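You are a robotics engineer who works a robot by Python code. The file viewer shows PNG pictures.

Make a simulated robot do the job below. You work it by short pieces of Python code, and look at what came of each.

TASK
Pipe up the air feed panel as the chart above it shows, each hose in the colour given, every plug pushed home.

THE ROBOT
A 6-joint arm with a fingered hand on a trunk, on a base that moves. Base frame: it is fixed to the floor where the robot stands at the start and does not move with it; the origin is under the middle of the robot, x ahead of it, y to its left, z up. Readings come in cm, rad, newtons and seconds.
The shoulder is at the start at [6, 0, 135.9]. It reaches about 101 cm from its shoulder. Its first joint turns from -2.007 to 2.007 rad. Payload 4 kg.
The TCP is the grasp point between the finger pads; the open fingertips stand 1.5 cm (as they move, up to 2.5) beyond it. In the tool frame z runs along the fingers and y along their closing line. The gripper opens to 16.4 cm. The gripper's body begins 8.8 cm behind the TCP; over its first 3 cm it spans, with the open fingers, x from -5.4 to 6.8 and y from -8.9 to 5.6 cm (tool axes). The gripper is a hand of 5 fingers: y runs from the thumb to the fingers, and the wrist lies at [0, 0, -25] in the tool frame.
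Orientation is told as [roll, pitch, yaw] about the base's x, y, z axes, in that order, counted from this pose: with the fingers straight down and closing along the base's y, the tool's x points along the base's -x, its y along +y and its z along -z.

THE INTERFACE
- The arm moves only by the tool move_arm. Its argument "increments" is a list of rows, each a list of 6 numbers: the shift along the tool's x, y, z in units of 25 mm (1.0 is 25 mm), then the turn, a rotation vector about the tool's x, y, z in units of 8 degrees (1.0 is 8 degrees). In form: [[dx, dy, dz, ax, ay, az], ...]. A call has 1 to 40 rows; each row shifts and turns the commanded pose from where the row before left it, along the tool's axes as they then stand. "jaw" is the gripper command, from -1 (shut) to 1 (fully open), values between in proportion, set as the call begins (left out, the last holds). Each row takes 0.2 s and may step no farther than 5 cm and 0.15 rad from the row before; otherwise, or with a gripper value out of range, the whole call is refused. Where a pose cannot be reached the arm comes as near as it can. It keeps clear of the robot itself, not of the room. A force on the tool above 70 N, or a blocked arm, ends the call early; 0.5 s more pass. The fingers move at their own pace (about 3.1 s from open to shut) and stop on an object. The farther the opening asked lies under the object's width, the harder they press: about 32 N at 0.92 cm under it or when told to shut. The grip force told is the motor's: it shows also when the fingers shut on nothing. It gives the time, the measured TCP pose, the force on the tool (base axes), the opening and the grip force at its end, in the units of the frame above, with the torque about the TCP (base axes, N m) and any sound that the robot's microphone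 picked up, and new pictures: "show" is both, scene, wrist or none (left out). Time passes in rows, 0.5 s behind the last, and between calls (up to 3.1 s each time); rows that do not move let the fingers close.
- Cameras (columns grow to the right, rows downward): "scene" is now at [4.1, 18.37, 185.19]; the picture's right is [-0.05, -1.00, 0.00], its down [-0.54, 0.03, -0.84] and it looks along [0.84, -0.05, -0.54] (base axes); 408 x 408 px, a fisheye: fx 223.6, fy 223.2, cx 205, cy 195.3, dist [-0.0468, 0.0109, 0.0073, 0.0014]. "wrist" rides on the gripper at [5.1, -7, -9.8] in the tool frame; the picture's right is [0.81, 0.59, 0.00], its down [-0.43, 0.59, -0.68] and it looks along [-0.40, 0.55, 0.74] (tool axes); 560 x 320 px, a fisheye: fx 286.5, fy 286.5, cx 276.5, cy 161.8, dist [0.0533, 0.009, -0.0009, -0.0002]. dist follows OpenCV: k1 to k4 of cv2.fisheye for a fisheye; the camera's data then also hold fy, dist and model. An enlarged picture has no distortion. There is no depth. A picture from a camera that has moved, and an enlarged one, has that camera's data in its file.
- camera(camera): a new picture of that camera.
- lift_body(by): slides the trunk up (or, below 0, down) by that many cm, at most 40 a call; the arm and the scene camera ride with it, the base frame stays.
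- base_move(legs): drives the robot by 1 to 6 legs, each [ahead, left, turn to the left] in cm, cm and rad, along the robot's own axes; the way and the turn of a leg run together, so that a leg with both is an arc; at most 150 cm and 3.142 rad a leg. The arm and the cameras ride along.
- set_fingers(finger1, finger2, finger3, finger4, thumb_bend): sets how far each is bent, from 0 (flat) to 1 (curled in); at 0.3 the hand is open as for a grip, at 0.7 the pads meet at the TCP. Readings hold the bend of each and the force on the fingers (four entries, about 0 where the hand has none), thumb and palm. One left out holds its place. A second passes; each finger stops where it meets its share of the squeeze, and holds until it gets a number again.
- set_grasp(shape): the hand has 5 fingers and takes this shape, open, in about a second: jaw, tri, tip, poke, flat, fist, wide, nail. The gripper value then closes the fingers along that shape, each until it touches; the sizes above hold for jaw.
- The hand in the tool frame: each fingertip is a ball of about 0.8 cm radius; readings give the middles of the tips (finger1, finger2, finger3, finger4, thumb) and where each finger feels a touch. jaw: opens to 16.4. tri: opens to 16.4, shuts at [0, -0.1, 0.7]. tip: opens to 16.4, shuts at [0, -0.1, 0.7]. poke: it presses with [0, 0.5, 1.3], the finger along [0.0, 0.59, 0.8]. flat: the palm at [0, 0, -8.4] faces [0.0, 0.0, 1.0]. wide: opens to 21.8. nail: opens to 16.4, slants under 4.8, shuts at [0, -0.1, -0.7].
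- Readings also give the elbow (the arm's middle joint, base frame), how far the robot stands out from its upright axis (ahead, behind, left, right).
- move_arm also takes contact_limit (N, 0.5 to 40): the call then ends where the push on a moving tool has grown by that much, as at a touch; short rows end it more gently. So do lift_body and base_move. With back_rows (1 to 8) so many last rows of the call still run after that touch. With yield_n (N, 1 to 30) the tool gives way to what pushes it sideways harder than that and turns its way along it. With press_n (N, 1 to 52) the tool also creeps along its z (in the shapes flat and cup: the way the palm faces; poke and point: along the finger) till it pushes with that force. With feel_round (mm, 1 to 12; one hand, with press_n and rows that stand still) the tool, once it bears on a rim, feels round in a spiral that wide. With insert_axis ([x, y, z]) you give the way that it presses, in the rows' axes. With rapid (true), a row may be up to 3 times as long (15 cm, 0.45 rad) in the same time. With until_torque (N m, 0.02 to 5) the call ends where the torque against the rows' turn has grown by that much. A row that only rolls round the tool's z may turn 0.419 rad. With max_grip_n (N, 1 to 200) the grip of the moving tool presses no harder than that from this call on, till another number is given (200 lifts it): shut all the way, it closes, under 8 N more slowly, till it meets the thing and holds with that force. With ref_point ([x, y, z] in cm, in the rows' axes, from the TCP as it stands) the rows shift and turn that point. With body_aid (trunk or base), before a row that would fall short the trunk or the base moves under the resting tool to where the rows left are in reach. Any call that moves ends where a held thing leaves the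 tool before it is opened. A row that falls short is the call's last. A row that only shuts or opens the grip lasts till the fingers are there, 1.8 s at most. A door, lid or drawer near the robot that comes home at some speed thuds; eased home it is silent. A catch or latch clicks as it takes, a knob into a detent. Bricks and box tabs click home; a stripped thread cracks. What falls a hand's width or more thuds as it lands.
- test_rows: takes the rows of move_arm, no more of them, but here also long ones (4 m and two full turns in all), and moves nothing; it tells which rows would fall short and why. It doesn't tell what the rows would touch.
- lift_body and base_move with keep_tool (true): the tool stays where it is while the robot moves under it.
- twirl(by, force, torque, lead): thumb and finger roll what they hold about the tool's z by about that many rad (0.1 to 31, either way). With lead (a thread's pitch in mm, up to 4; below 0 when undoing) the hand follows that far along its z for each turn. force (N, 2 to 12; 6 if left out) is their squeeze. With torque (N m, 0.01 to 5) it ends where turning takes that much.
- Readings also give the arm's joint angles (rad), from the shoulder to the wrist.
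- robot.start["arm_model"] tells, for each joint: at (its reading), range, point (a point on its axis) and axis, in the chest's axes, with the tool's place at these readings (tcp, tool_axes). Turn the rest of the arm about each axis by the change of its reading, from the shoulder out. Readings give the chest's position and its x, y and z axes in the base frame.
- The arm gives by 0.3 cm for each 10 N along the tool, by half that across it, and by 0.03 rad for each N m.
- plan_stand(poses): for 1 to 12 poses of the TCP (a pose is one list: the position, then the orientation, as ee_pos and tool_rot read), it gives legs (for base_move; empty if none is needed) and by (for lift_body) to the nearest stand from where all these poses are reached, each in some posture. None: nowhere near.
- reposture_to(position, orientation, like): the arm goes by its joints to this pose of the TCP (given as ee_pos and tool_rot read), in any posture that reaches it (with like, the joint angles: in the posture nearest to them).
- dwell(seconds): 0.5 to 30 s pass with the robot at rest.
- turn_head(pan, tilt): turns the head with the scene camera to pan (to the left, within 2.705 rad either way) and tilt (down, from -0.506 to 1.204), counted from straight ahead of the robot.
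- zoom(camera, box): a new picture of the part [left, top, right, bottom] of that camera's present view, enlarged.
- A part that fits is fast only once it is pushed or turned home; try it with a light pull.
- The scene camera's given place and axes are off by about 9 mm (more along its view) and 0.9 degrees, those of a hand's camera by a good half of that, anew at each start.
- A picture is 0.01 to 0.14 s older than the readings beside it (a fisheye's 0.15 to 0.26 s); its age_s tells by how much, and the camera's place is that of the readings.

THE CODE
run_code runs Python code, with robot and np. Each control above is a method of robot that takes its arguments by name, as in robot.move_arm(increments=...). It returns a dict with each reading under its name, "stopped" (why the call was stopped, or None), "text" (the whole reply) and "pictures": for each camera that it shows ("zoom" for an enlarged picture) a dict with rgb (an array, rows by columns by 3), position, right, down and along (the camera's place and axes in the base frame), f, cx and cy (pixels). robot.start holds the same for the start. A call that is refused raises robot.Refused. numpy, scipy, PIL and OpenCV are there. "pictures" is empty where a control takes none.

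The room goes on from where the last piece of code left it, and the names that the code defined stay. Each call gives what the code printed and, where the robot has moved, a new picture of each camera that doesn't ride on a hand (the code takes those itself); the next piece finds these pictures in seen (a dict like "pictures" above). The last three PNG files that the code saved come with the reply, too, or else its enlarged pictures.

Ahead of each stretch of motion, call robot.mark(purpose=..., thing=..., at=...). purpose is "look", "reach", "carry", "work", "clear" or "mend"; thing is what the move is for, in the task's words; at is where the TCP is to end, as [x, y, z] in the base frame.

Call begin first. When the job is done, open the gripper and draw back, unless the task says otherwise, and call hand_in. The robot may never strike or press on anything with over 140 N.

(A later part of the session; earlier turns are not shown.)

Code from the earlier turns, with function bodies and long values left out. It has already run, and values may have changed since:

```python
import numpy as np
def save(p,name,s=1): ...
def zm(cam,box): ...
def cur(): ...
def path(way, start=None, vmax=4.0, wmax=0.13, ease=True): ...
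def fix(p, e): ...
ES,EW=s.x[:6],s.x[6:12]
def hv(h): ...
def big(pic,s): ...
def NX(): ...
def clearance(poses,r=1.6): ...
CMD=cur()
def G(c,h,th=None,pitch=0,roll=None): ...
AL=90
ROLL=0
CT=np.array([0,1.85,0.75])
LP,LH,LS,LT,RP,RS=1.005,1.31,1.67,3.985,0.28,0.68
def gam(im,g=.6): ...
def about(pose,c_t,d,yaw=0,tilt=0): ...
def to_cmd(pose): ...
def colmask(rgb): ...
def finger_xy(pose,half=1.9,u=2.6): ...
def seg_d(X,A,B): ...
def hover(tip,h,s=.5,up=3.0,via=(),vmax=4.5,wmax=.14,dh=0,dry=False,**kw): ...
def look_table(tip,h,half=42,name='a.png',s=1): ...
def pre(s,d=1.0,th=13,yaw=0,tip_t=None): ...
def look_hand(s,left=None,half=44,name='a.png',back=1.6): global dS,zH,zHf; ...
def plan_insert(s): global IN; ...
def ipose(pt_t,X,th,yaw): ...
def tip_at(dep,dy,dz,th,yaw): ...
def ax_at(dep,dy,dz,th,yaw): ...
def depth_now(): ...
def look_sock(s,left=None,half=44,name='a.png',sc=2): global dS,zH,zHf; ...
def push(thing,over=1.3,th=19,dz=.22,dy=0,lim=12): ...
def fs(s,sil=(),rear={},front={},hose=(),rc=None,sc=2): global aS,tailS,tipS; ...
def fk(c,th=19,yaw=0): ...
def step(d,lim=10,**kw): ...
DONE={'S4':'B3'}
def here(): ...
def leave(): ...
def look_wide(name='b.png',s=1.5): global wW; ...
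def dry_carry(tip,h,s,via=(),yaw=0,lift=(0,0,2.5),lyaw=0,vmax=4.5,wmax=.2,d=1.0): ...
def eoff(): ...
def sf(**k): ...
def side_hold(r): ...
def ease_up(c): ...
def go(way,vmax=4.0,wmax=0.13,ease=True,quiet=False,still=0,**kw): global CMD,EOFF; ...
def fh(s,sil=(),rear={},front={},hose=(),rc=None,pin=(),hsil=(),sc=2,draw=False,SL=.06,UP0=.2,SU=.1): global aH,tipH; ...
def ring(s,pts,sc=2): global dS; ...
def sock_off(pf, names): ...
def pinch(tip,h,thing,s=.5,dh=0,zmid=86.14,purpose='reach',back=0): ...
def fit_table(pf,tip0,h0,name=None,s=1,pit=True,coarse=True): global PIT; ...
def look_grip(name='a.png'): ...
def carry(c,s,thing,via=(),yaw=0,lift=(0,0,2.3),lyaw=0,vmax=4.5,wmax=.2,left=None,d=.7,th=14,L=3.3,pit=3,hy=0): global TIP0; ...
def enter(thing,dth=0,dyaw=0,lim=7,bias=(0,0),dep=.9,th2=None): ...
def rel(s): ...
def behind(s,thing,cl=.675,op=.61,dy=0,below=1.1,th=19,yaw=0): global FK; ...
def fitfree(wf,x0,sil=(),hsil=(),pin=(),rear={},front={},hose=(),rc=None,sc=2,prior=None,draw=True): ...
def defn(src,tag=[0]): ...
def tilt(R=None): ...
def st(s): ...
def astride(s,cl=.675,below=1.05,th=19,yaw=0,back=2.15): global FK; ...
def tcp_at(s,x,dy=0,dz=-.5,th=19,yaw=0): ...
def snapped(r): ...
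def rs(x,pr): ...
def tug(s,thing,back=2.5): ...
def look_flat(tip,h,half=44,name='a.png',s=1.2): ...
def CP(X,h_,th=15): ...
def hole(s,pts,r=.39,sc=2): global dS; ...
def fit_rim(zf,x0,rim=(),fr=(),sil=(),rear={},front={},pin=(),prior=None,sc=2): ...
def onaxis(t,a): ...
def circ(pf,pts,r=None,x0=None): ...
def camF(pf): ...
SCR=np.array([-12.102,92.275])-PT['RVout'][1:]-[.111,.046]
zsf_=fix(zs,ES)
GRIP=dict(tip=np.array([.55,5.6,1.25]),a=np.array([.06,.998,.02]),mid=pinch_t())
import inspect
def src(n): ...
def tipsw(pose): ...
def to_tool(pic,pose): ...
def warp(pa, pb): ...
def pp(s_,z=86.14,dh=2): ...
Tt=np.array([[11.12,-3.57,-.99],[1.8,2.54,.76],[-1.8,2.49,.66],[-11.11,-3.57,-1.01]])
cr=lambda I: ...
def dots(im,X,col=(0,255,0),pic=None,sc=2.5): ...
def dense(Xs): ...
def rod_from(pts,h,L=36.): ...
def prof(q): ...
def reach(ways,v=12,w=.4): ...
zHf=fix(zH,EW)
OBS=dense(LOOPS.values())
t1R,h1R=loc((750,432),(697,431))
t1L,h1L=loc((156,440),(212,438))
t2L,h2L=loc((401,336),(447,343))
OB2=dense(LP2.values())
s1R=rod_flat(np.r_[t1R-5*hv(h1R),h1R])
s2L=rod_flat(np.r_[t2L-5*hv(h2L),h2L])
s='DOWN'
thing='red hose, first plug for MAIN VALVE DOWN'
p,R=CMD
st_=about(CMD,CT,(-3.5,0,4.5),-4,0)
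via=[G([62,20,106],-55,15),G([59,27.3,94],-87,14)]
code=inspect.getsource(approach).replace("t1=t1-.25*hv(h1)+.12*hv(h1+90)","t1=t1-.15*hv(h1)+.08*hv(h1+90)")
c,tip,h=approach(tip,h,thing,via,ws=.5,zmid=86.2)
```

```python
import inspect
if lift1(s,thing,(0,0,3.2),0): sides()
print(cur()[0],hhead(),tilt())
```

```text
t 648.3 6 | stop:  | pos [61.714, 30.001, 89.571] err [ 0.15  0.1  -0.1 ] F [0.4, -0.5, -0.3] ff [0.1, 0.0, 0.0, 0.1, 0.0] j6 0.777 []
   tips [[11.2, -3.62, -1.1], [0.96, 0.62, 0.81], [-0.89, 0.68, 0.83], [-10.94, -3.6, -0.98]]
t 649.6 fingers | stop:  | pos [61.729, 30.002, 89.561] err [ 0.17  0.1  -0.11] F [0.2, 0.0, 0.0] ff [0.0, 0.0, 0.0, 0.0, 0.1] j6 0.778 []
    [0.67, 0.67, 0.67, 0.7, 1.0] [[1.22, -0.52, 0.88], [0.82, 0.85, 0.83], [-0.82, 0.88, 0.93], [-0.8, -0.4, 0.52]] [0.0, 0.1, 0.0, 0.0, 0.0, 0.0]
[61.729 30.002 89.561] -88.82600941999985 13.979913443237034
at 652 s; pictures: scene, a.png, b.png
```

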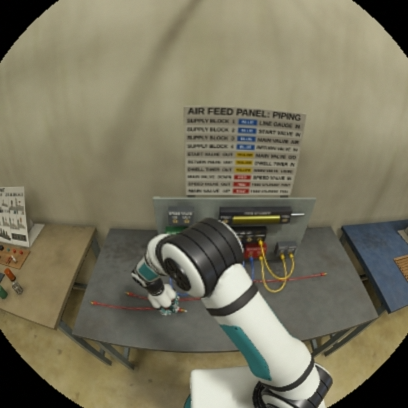

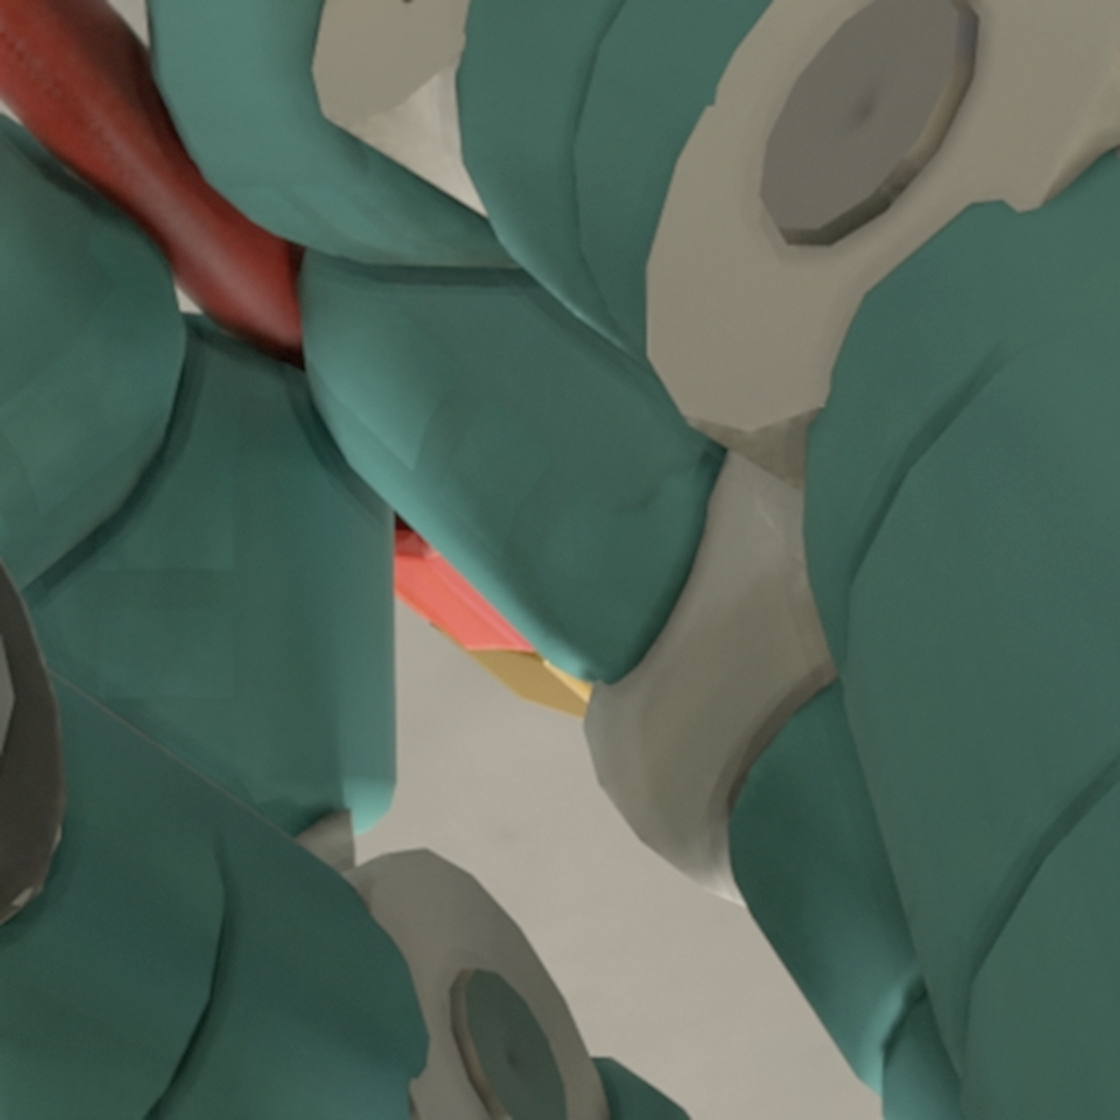

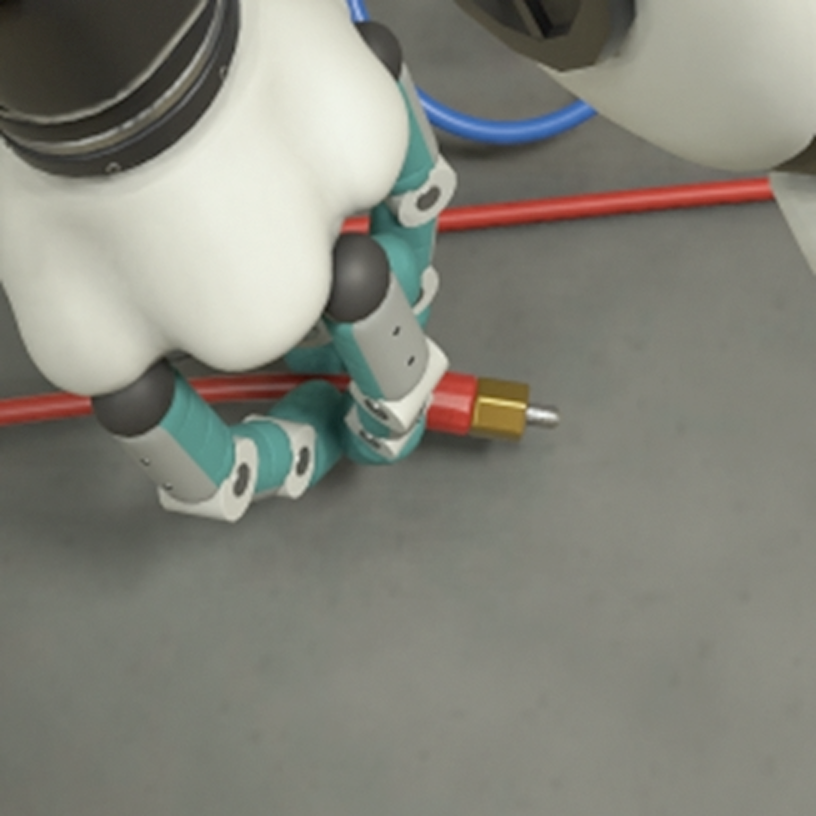

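```python
print(LT,SCR,CT,AL,ROLL)
crop(zHf,(340,460,660,780),7,.7,'a.png');crop(zsf_,(400,330,600,480),10,.8,'b.png')
```

```text
            zf=v['pic'];sc=v.get('sc',2);pxcm=zf['f']/np.linalg.norm(zf['position']-tip+3*a);sg=v.get('sg',.025);off=x[11+2*v['shift']:13+2*v['shift']]*pxcm if v.get('shift') else 0
            if v.get('wid'):
                Pj=proj(zf,H);ii=np.array([np.interp(q[1],np.sort(Pj[:,1]),np.arange(57)[np.argsort(Pj[:,1])]) for q in v['tr']]);dp=np.interp(ii,np.arange(57),(H-zf['position'])@zf['along']);wd=v['tr'][:,2]*dp/zf['f'];out.append((wd-wd.mean())/.009);out.append([(wd.mean()-WD[0])/WD[1]]);rs.wd=wd
            for d,k_ in((LP+LH,'rear'),(LP,'front')):
                for k,uv in v.get(k_,{}).items(): out.append((proj(zf,ringp(tip,a,d,RS,x[5]+k*np.pi/3))[0]-P2(uv,sc)-off)/pxcm/sg)
        j=np.interp(Lp-LT,np.linspace(0,14,57),np.arange(57));e=mid-(H[int(j)]+(j%1)*(H[min(int(j)+1,56)]-H[int(j)]));l,u=axes_of(a)
        out.append([(x[6]-KP[0])/KP[1],(e@l-LAT[0])/LAT[1],(e@u-UP[0])/UP[1]]);out.append(x[7:13]/[.1,.02,.003,.1,.02,.003]);out.append(x[13:17]/.1)
        if prior: out.append(prior(tip,a))
        rs.e=(e@l,e@u);return np.concatenate([np.ravel(o) for o in out])
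    b=min([least_squares(rs,np.r_[x0,ro,KP[0],np.zeros(10)],loss='soft_l1',x_scale=np.r_[.1,.1,.1,1,1,.1,.02,.02,.005,.001,.02,.005,.001,.1,.1,.1,.1]) for ro in(.5,.9,1.3)],key=lambda o:o.cost);x=b.x;t_,a_,Lp,H=geo(x);rs(x)
    sd=np.sqrt(np.diag(np.linalg.inv(b.jac.T@b.jac+1e-4*np.eye(len(x)))));y=cur()[1]@frame_t(AL,13)[:,0]
    print('tip',np.round(t_,2),'head %.1f (in hand %.1f) pitch %.1f'%(x[3]-np.degrees(YAW),x[3]-np.degrees(np.arctan2(y[1],y[0])),x[4]),'L %.2f lat %.2f up %.2f'%(Lp,*rs.e),'rms %.2f'%np.sqrt(np.mean(b.fun**2)),'sd',np.round(sd[:5],2),'k',np.round(x[6:13],3),'shift',np.round(x[13:],2))
    if hasattr(rs,'wd'): print('   width',np.round(rs.wd[::2],3))
    if draw:
        for v,nm in zip(views,('b.png','c.png')):
            im=gam(big(v['pic'],1.3),.7);draw_plug(im,v['pic'],t_,a_,1.3);cv2.polylines(im,[np.round((proj(v['pic'],H)+.5)*1.3).astype(np.int32)],False,(255,0,255),1);save(im,nm)
    return t_,a_,H

3.985 [-2.175 -1.505] [0.   1.85 0.75] 90 0
at 652 s; pictures: a.png, b.png
```

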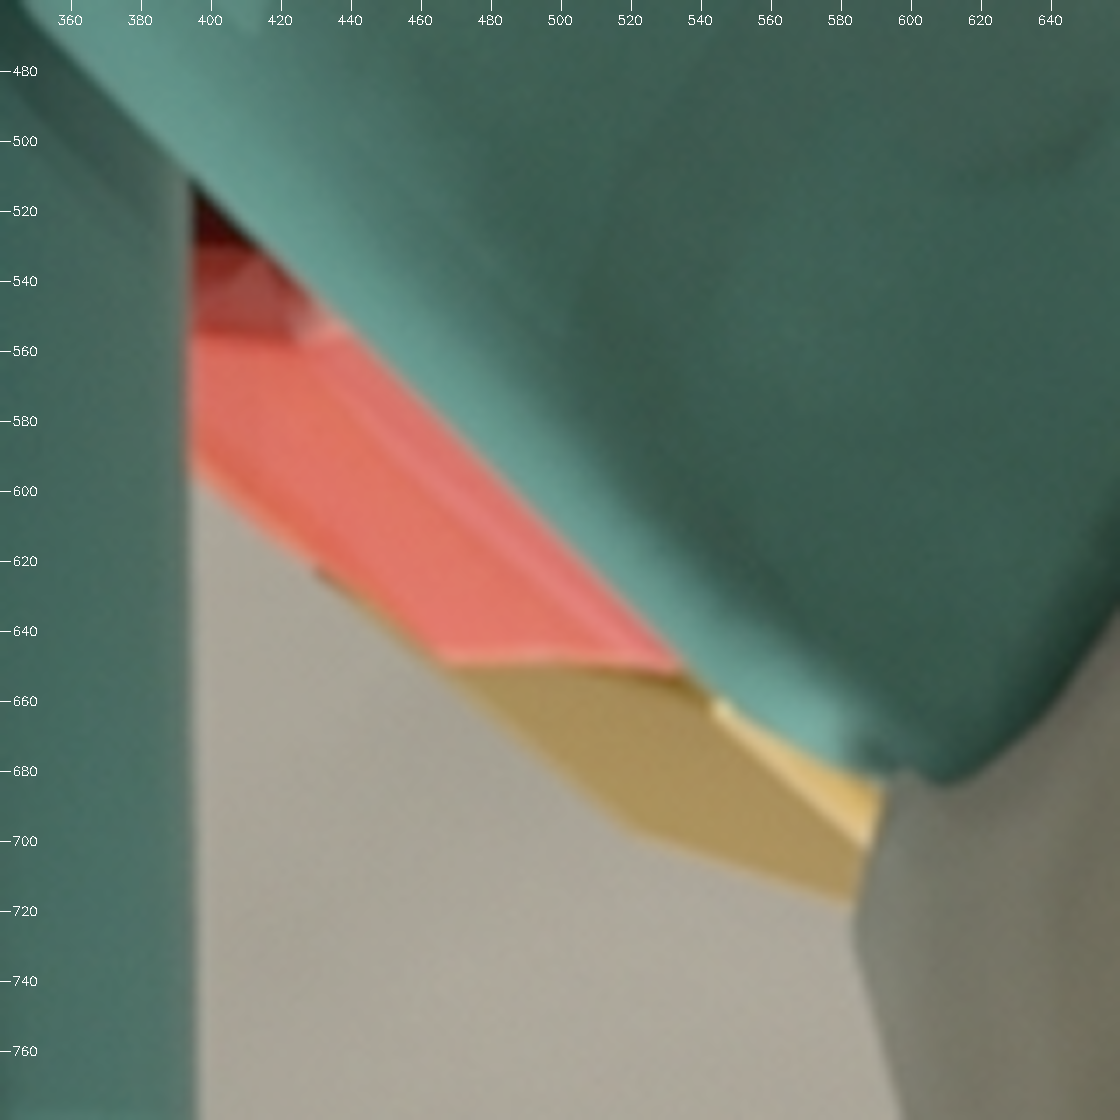

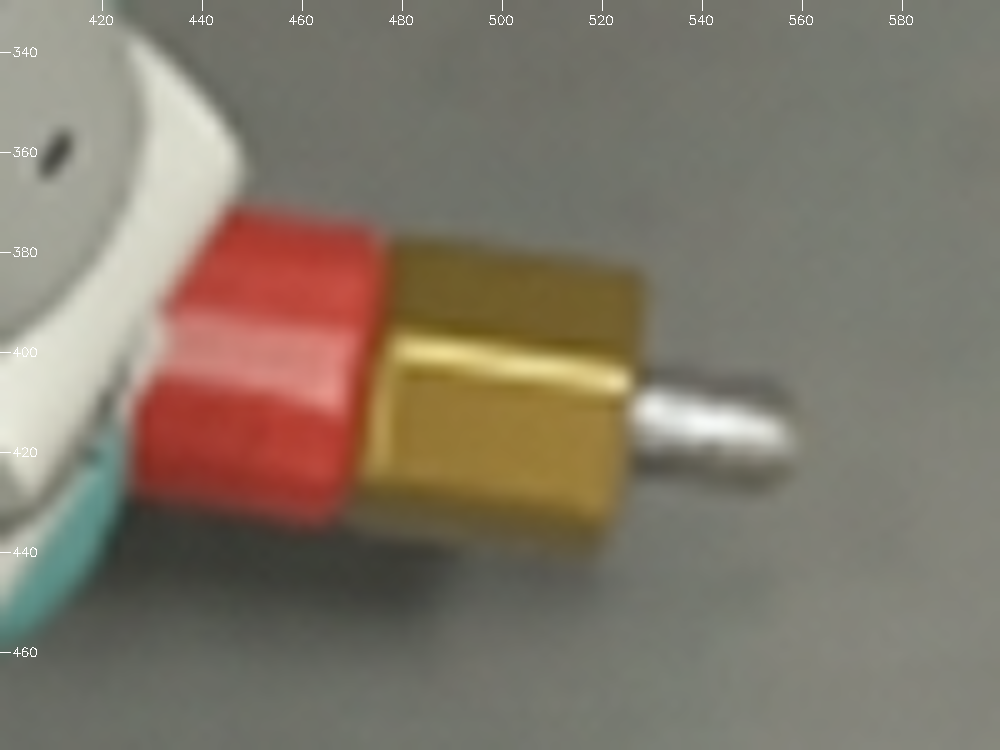

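```python
t_,a_=wfit(dict(sil=[(397,598),(420,616)],rim=[(398,556),(424,558)],fr=[(472,649),(500,649),(530,652)],hsil=[(482,663),(510,688),(540,703),(575,716)],front={1:(521,698)},hose=[(45,50),(125,140),(205,230),(258,298)]),
 [dict(pic=zsf_,sg=.04,shift=1,pin=[(540,406),(550,408),(560,418),(550,428),(535,425)],hsil=[(490,377),(520,382),(529,395),(523,428),(510,440),(480,437)],sil=[(450,371),(470,374),(435,430),(460,434)],hose=[(80,404),(220,389),(280,386),(330,384)])],yaw=(-1,3),rp=(-19,4),draw=True)
OLD=(zHf,zsf_,cur());setgrip(t_,a_)
via=[to_cmd(G([59,25,96],-85,15)),to_cmd(G([57,11,105],-45,17)),to_cmd(G([68,5,107],-8,19))]
hcarry(s,thing,via,th=20,yaw=2,d=1.,vmax=3,wmax=.12,dry=True)
```

```text
tip [61.31 23.83 87.68] head -93.8 (in hand -6.4) pitch -10.4 L 5.28 lat -0.02 up 0.32 rms 0.80 sd [0.03 0.07 0.05 0.4  0.55] k [ 0.041  0.029 -0.01  -0.001  0.099 -0.004 -0.   ] shift [0.   0.02 0.   0.  ]
   tip in tool [-0.56  5.52  3.31] rel pitch -24.4 
21 rows th 20.0 yaw 2.0 {'table': (4.07, 'f4', 0), 'panel': (7.85, 'f3', 20), 'blocks': (4.45, 'f3', 20), 'barrel': (4.37, 'body', 20)}
every row is in reach
at 652 s; pictures: scene, b.png, c.png
```

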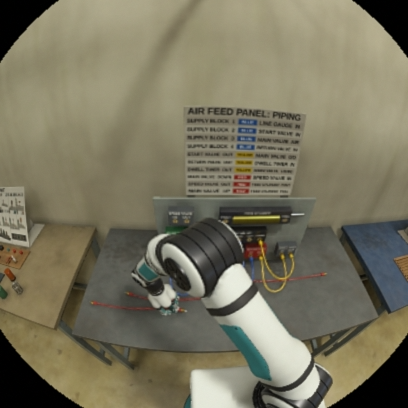

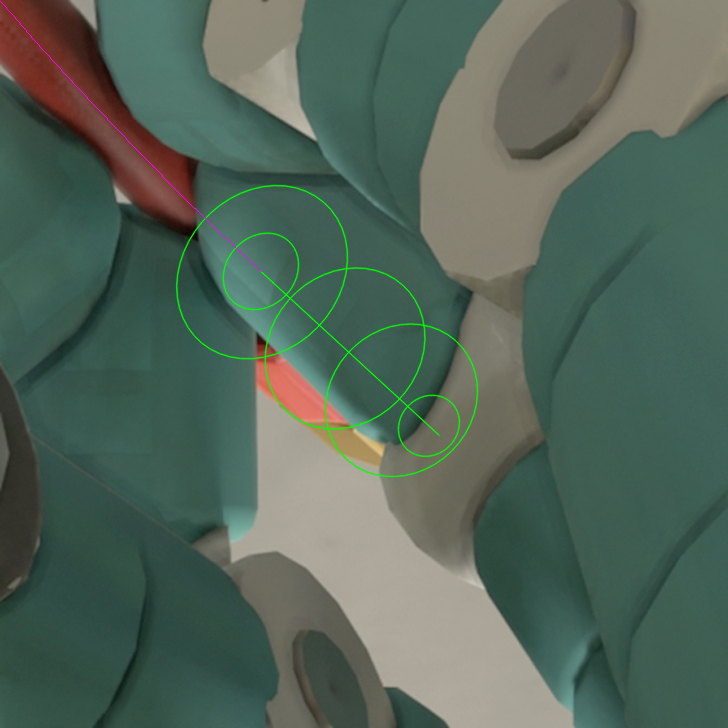

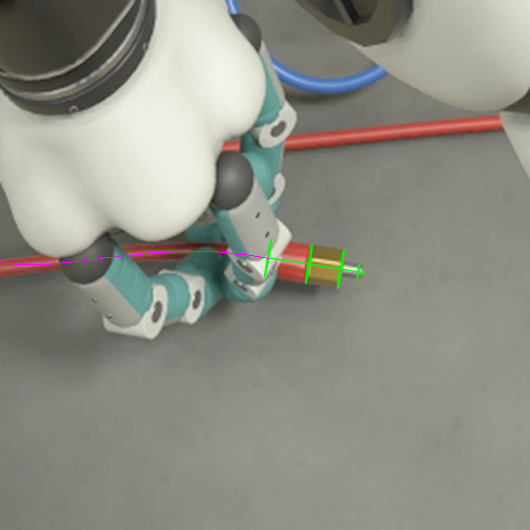

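```python
TIP0=GRIP['tip'];pe=pre(s,1.,22,5)
ps=path2(list(via)+[(pe[0]-2.0*NX()+[0,0,.3],pe[1]),pe],CMD,3,.12,vz=1.7)
print(hclear(ps,(1.1,1.1)),clearance(ps,(1.1,1.1)))
print(hclear([(pe[0]+3.3*NX(),pe[1])],(1.1,1.1)),clearance([(pe[0]+3.3*NX(),pe[1])],(1.1,1.1)))
```

```text
{('S3', 'AIR'): (1.8, 'f4', 20), ('STout', 'GO'): (2.0, 'f1', 20)} {'table': (4.07, 'f4', 0), 'panel': (7.83, 'f3', 20), 'blocks': (4.43, 'f3', 20), 'barrel': (4.6, 'body', 20)}
{('S3', 'AIR'): (1.4, 'f4', 0), ('STout', 'GO'): (1.4, 'f1', 0)} {'table': (18.42, 'f1', 0), 'panel': (4.53, 'f3', 0), 'blocks': (1.13, 'f3', 0), 'barrel': (1.31, 'body', 0)}
at 652 s; pictures: none, as the robot has not moved
```

```python
r=hcarry(s,thing,via,th=22,yaw=5,d=1.,vmax=3,wmax=.12);sview(s);wide(s);save(gam(big(zsf_,2),.7),'c.png')
```

```text
21 rows th 22.0 yaw 5.0 {'table': (4.07, 'f4', 0), 'panel': (7.93, 'f3', 20), 'blocks': (4.53, 'f3', 20), 'barrel': (4.7, 'body', 20)}
t 656.3 23 | stop:  | pos [78.859, 6.193, 105.001] err [ 0.19  0.16 -0.15] F [-0.5, -0.1, -1.0] ff [0.0, 0.0, 0.0, 0.0, 0.0] j6 0.407 []
   tips [[0.93, 0.86, 0.91], [-0.82, 0.88, 0.93]] touch [0, 0] bend [0.67, 0.67] rel [-6.15  0.41  0.22] tcp -7.30 th 22.2
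   ring off [ 0.026 -0.019] pts 26 / 26
socket at [[398. 357.]]
at 656 s; pictures: scene, a.png, b.png, c.png
```

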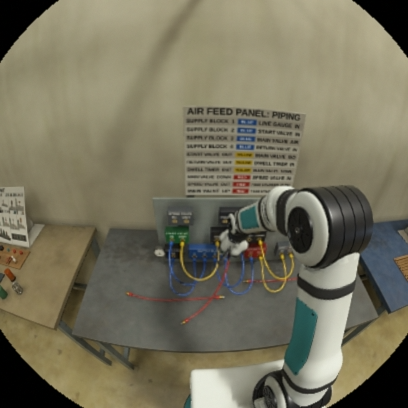

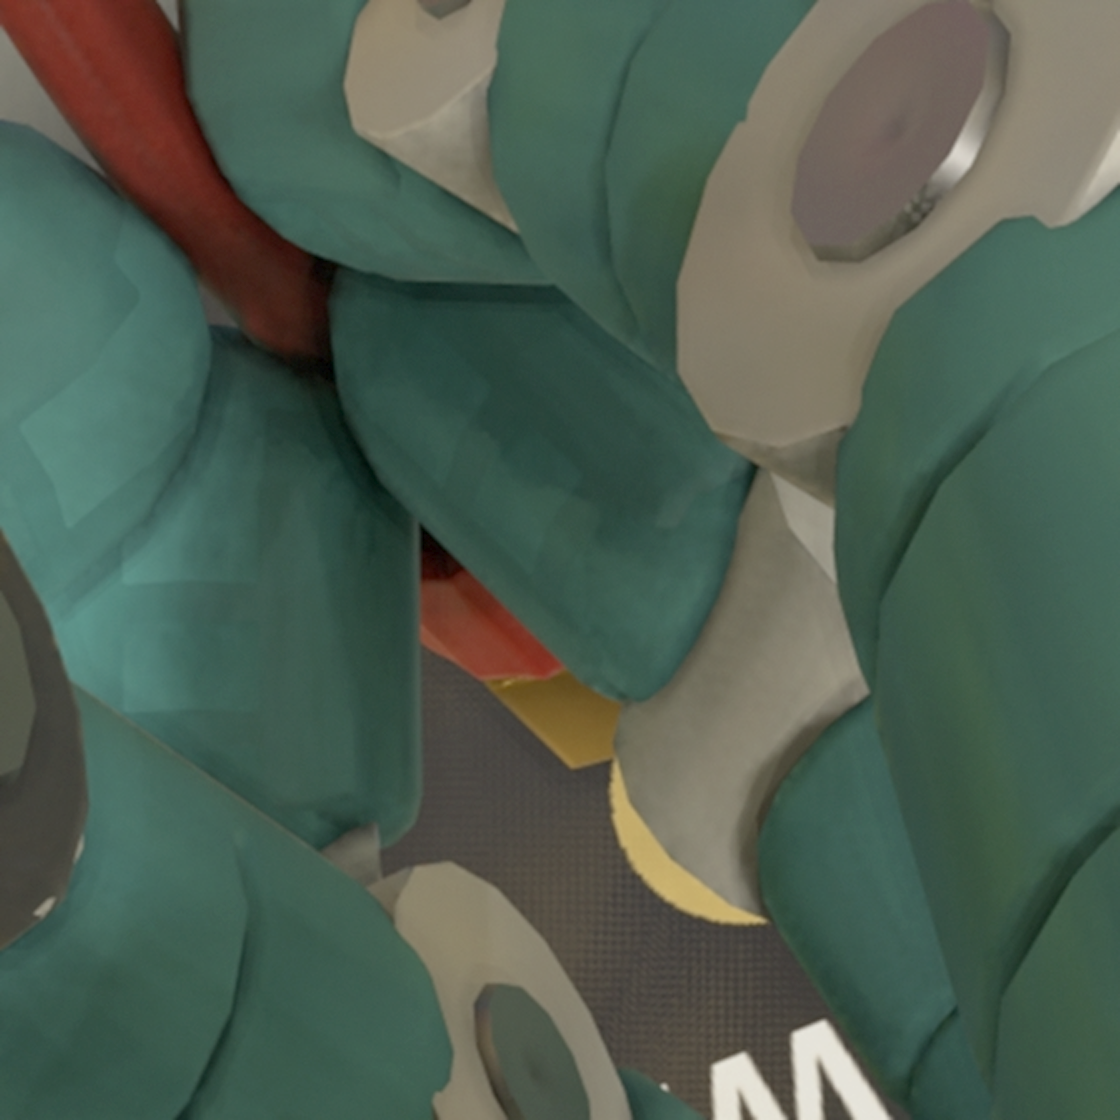

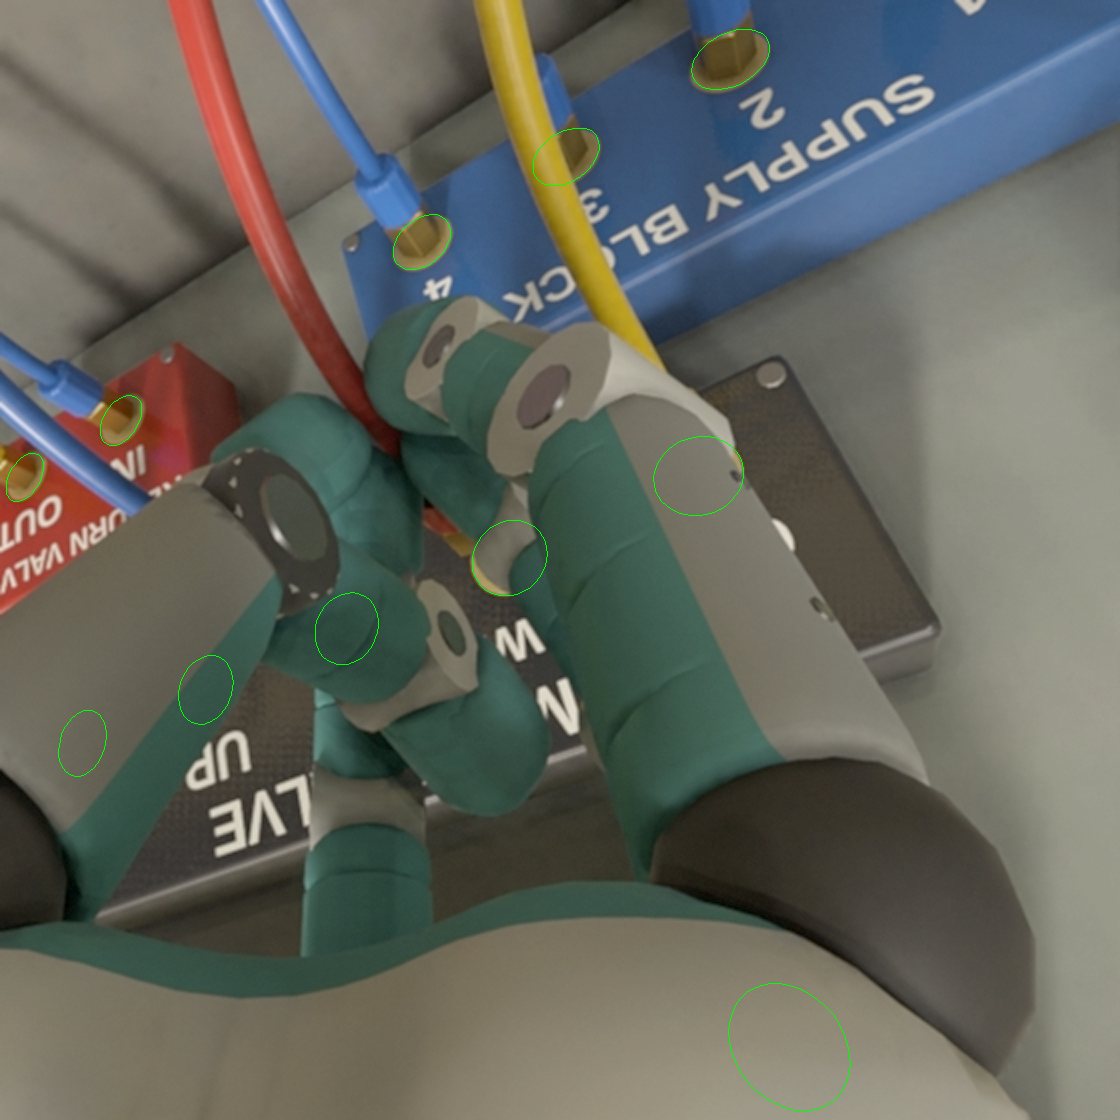

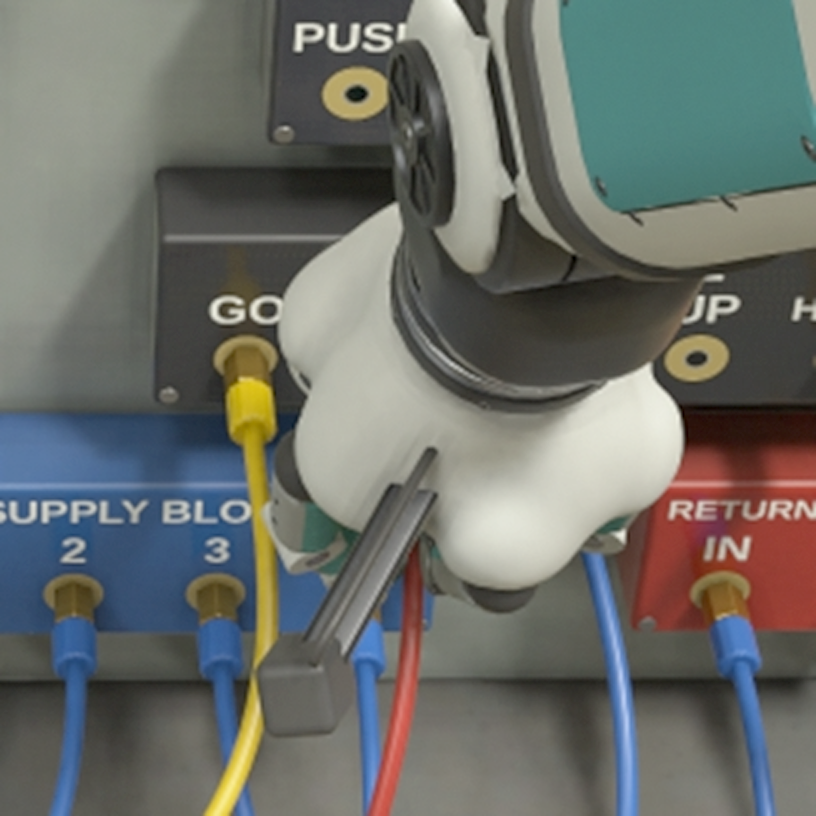

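```python
crop(zHf,(380,500,700,820),7,.6,'b.png');cmp2()
```

```text
at 656 s; pictures: b.png, a.png
```

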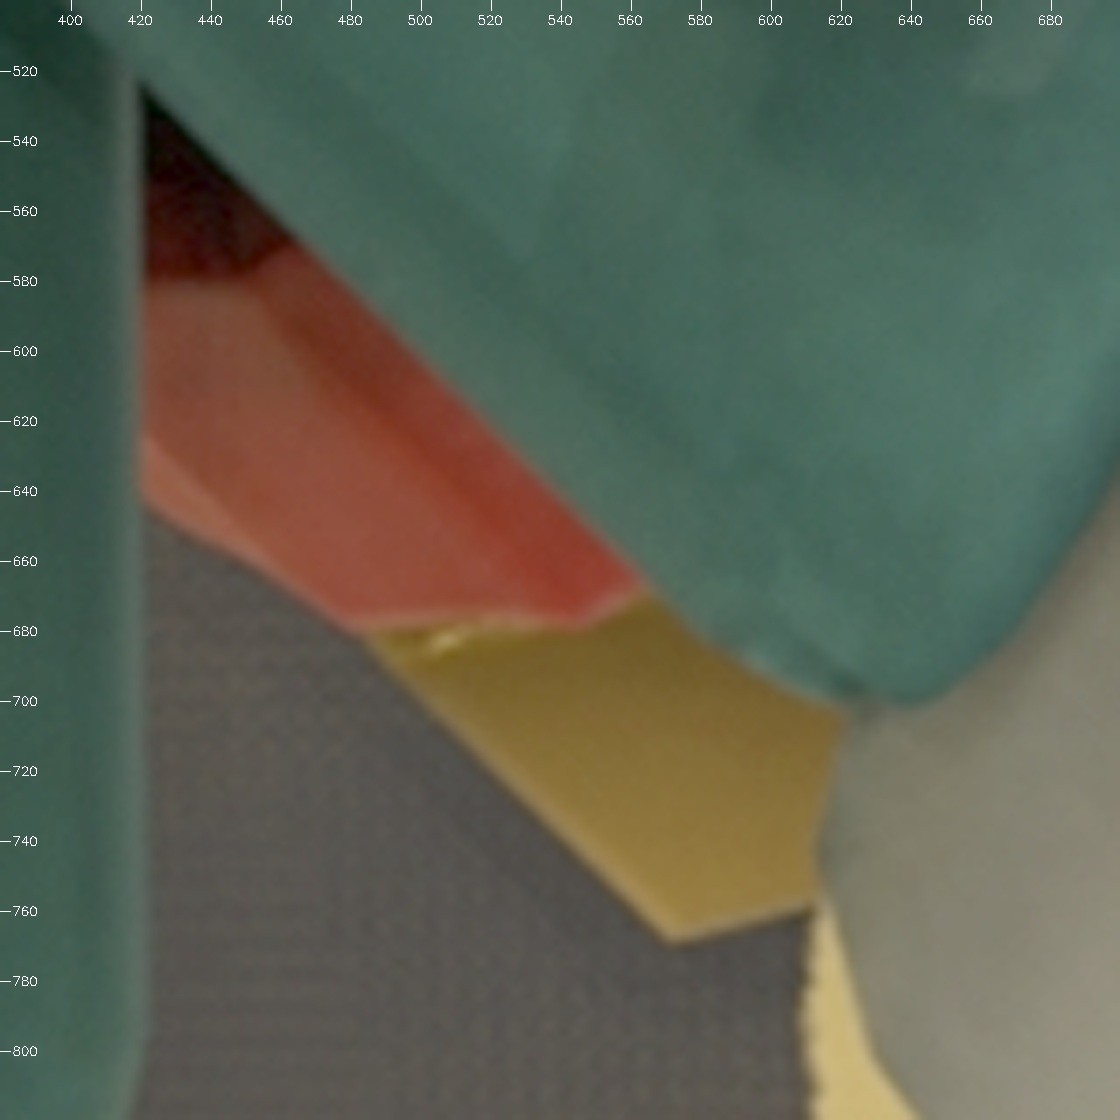

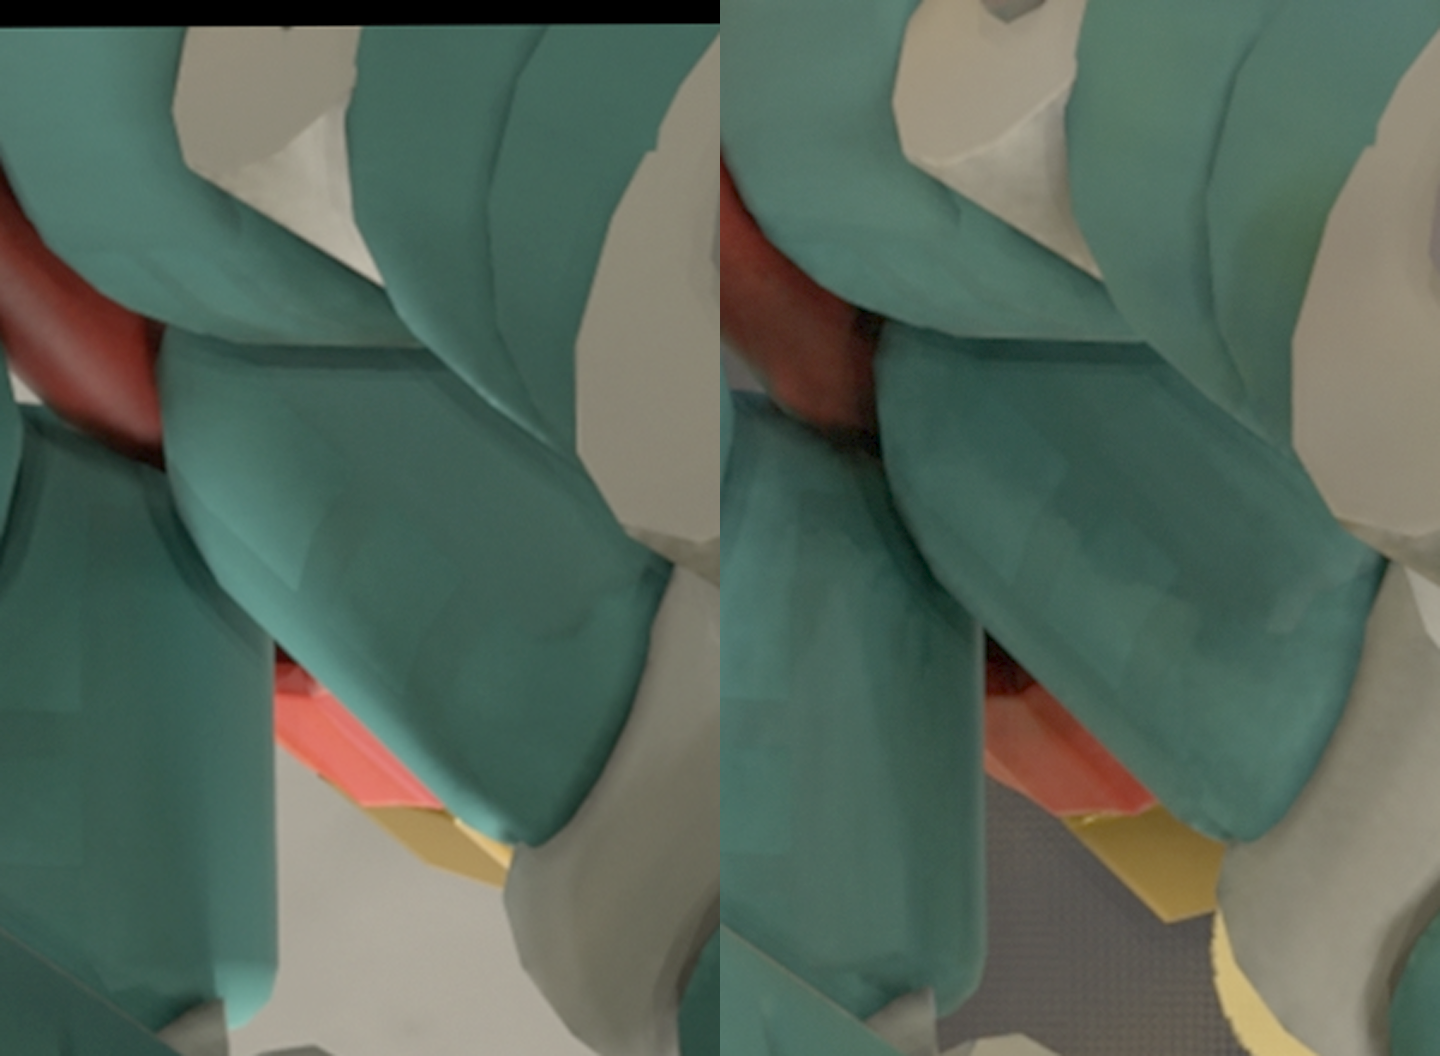

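```python
socks(s,['DOWN','S4','S2'])
V=dict(sil=[(424,646),(455,663)],rim=[(425,580),(450,579),(462,572)],fr=[(484,680),(510,677),(545,679),(562,669)],hsil=[(495,695),(530,728),(560,757),(590,765),(607,760)],front={1:(573,770)},hose=[(55,20),(140,150),(220,250),(280,315)])
for rp in [(-22.5,1.5),(-21,6)]:
    t_,a_=wfit(V,[],yaw=(-5,3),rp=rp,UP=(.32,.06),LAT=(-.02,.06),s=s,draw=True)
```

```text
ring off [ 0.027 -0.014] pts 26 / 26
   ring off [0.057 0.061] pts 64 / 85
   ring off [-0.023  0.087] pts 63 / 84
   dS [ 0.1   0.01 -0.03]
tip [ 85.18   5.83 104.11] head -2.8 (in hand -7.7) pitch -0.9 L 5.20 lat 0.10 up 0.30 rms 0.71 sd [0.11 0.06 0.07 0.8  0.59] k [ 0.032 -0.037 -0.004 -0.    -0.003  0.001  0.   ] shift [0. 0. 0. 0.]
   tip in tool [-0.74  5.49  3.2 ] rel pitch -23.2 [-1.07 -0.03 -0.05]
tip [ 85.19   5.83 104.11] head -2.8 (in hand -7.7) pitch -1.0 L 5.21 lat 0.10 up 0.30 rms 0.71 sd [0.12 0.06 0.07 0.81 0.63] k [ 0.032 -0.037 -0.004 -0.    -0.003  0.001  0.   ] shift [0. 0. 0. 0.]
   tip in tool [-0.74  5.49  3.21] rel pitch -23.2 [-1.07 -0.03 -0.06]
at 656 s; pictures: b.png
```

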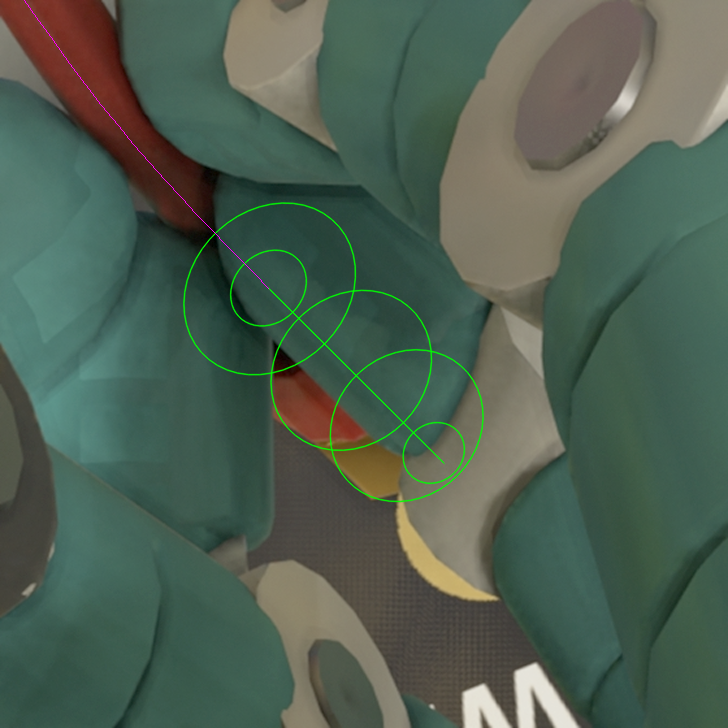

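```python
setgrip(t_,a_);aim2(s,thing,['DOWN','S4','S2'],d=.42,yaw=1.,dt=.5)
q=feed(s,thing,gain=.6,dep=.75)
```

```text
t 657.3 4 | stop:  | pos [79.451, 6.014, 105.241] err [ 0.13  0.04 -0.02] F [0.1, 0.0, -0.1] ff [0.0, 0.0, 0.0, 0.0, 0.1] j6 0.424 []
   ring off [0.047 0.118] pts 17 / 23
   ring off [0.059 0.205] pts 61 / 84
   ring off [-0.026  0.185] pts 61 / 82
   dS [0.12 0.02 0.06]
   tip [-0.5  -0.11  0.05]
   ring off [0.048 0.12 ] pts 17 / 23
t 659.0 6 | stop: stopped in row 6: the force on the tool changed by as much as was aske | pos [80.393, 6.021, 105.116] err [0. 0. 0.] F [-2.1, 0.4, -0.2] ff [0.0, 0.0, 0.0, 0.0, 0.1] j6 0.436 []
   tips [[0.88, 0.76, 0.82], [-0.76, 0.86, 0.82]] touch [0, 0] bend [0.67, 0.68] rel [-4.83  0.29  0.4 ] tcp -5.76 th 21.8
   ring off [-0.079 -0.027] pts 23 / 24
   tip by fingers [ 0.35 -0.1  -0.01]
at 659 s; pictures: scene, a.png
```

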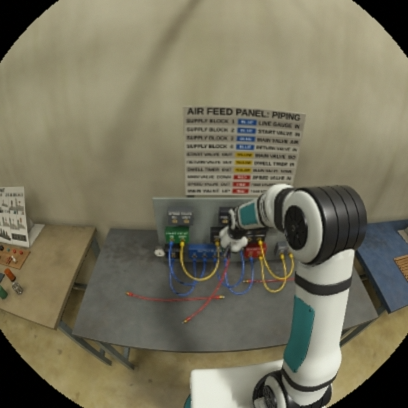

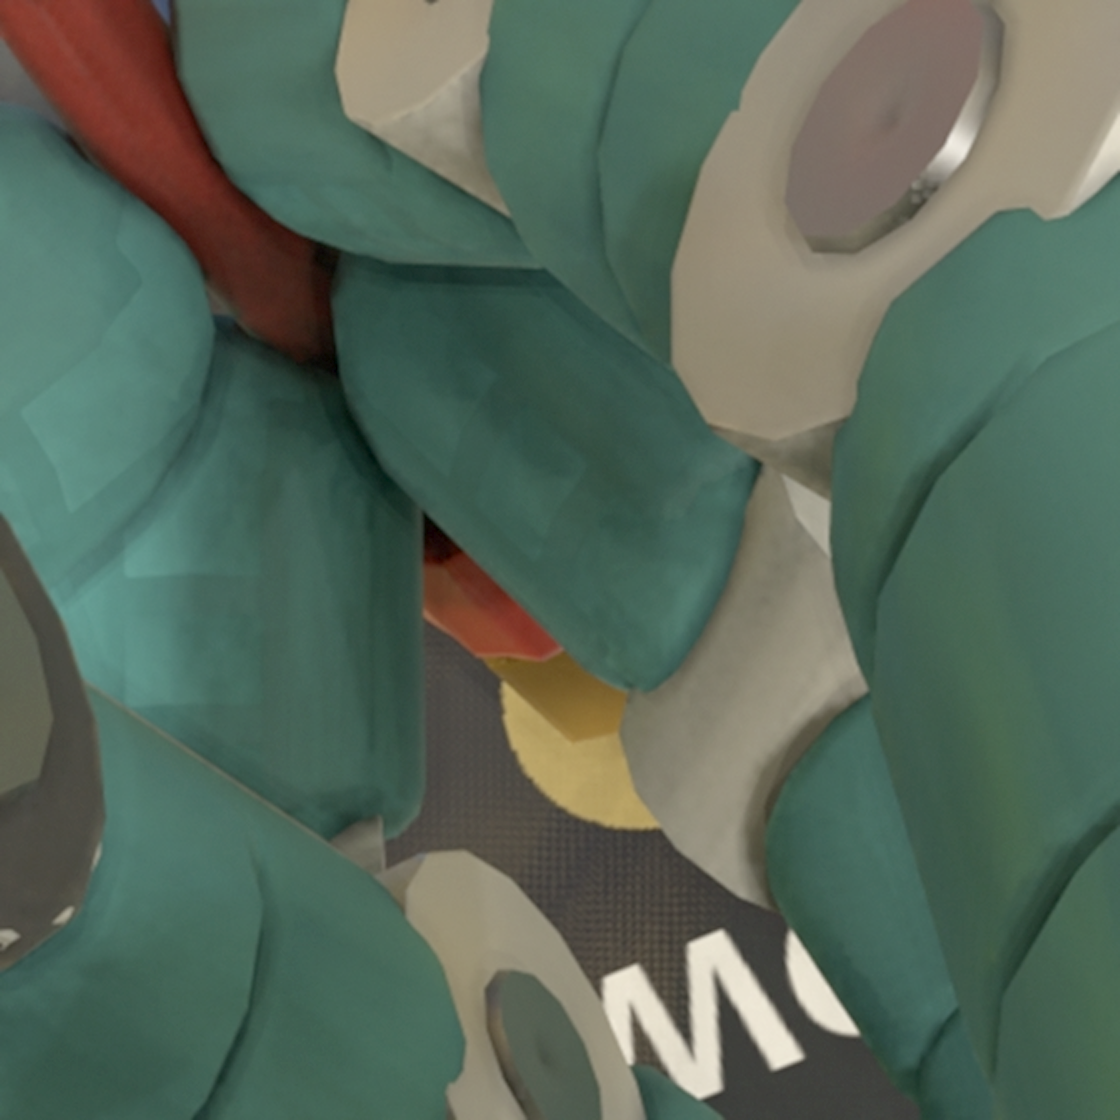

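```python
socks(s,['DOWN','S4','S2'])
V=dict(sil=[(428,621),(460,642)],rim=[(428,562),(447,562)],fr=[(484,657),(510,657),(545,659),(560,651)],hsil=[(495,672),(530,703),(560,729),(590,738),(615,732)],front={1:(575,742)},hose=[(55,20),(140,140),(220,240),(285,305)])
t_,a_=wfit(V,[],yaw=(-7,3),rp=(-23,2),UP=(.31,.05),LAT=(.05,.06),s=s,draw=False)
crop(zHf,(380,500,700,860),6,.6,'b.png')
```

```text
ring off [-0.078 -0.022] pts 23 / 24
   ring off [-0.081  0.048] pts 65 / 76
   ring off [-0.163  0.062] pts 63 / 83
   dS [ 0.09 -0.11 -0.05]
tip [ 86.52   5.84 104.17] head -1.2 (in hand -7.1) pitch -2.2 L 5.10 lat 0.09 up 0.31 rms 0.53 sd [0.1  0.06 0.07 0.76 0.63] k [ 0.033 -0.038 -0.004 -0.     0.001  0.001  0.   ] shift [0. 0. 0. 0.]
   tip in tool [-0.65  5.31  3.15] rel pitch -24.1 [0.28 0.1  0.02]
at 659 s; pictures: b.png
```

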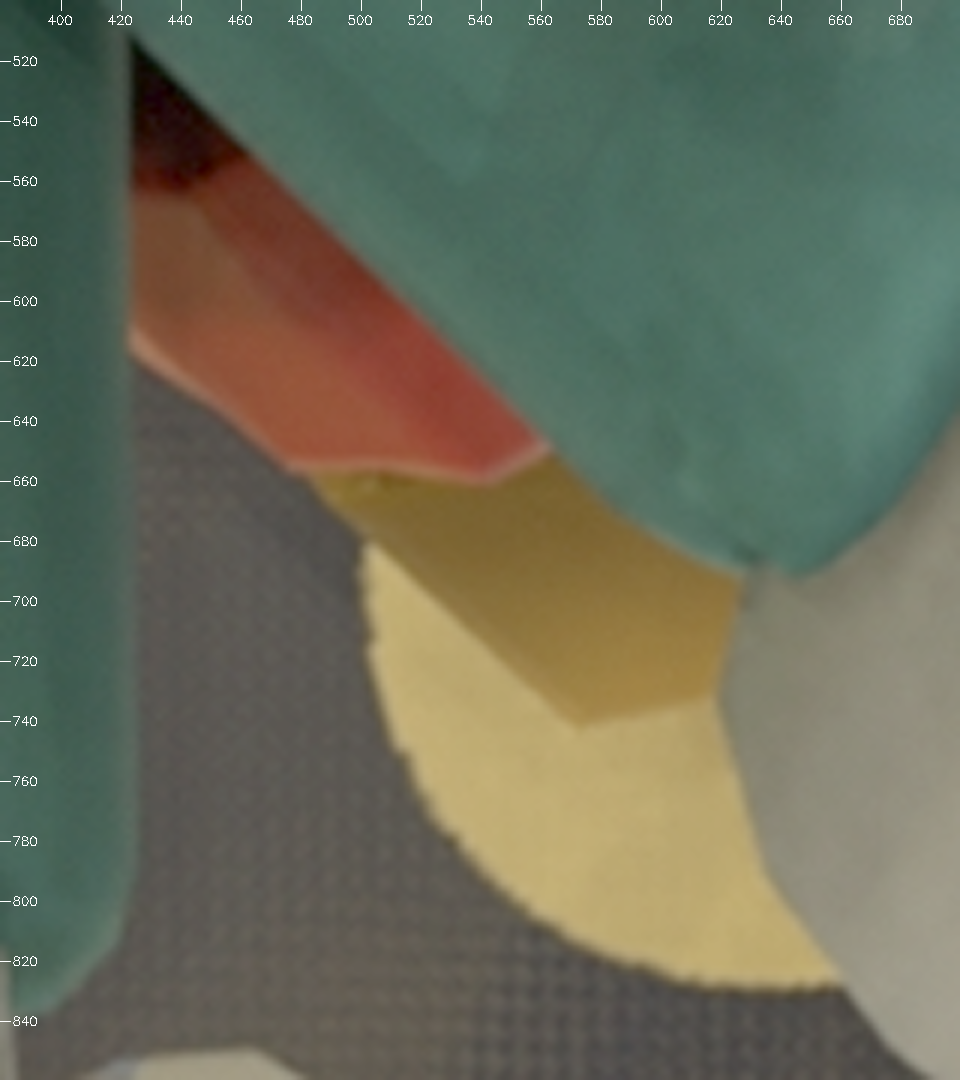

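```python
print(rel(s));ok=hhome(s,thing,y=.15,z=.27,fw=1.9,th=21,yaw=-2.5)
```

```text
[-4.8   0.43  0.51]
{'table': (18.11, 'f1', 0), 'panel': (5.02, 'f3', 0), 'blocks': (1.62, 'f3', 0), 'barrel': (1.66, 'body', 0)}
t 660.8 6 | stop:  | pos [81.678, 5.852, 104.805] err [-0.61  0.11 -0.07] F [-13.0, 0.9, -0.5] ff [0.1, 0.0, 0.0, 0.0, 0.0] j6 0.463 ['heard: snap']
   tips [[0.84, 0.47, 0.67], [-0.77, 0.35, 0.72]] touch [0, 0] bend [0.69, 0.7] rel [-3.94  0.18  0.16] tcp -4.47 th 21.3
   snapped True
at 661 s; pictures: scene
```

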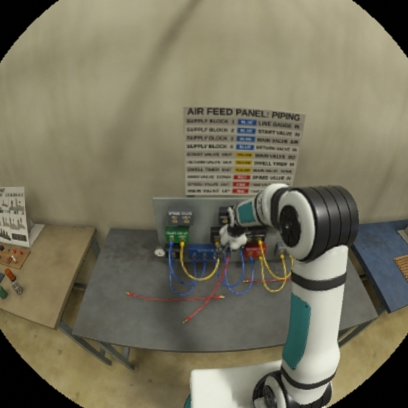

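```python
Fx=hout(s,thing,to=-5.7,side=.6);DONE[s]=dict(snap=True,pull=Fx);print(Fx)
zs=zm('scene',(165,285,225,345));zsf=fix(zs,ES)
```

```text
t 661.7 3 | stop:  | pos [80.698, 5.934, 104.768] err [ 0.25  0.15 -0.11] F [3.5, 0.5, 1.1] ff [0.1, 0.1, 0.0, 0.0, 0.0] j6 0.428 []
   tips [[0.89, 0.98, 0.92], [-0.82, 0.88, 0.92]] touch [0, 0] bend [0.66, 0.67] rel [-4.34  0.28  0.11] tcp -5.45 th 21.9
t 662.9 fingers | stop:  | pos [80.43, 6.014, 104.838] err [-0.02  0.23 -0.04] F [-0.3, -0.1, 0.5] ff [0.0, 0.0, 0.0, 0.0, 0.0] j6 0.431 []
   ring off [0.082 0.026] pts 26 / 34
3.5
at 663 s; pictures: scene, a.png
```

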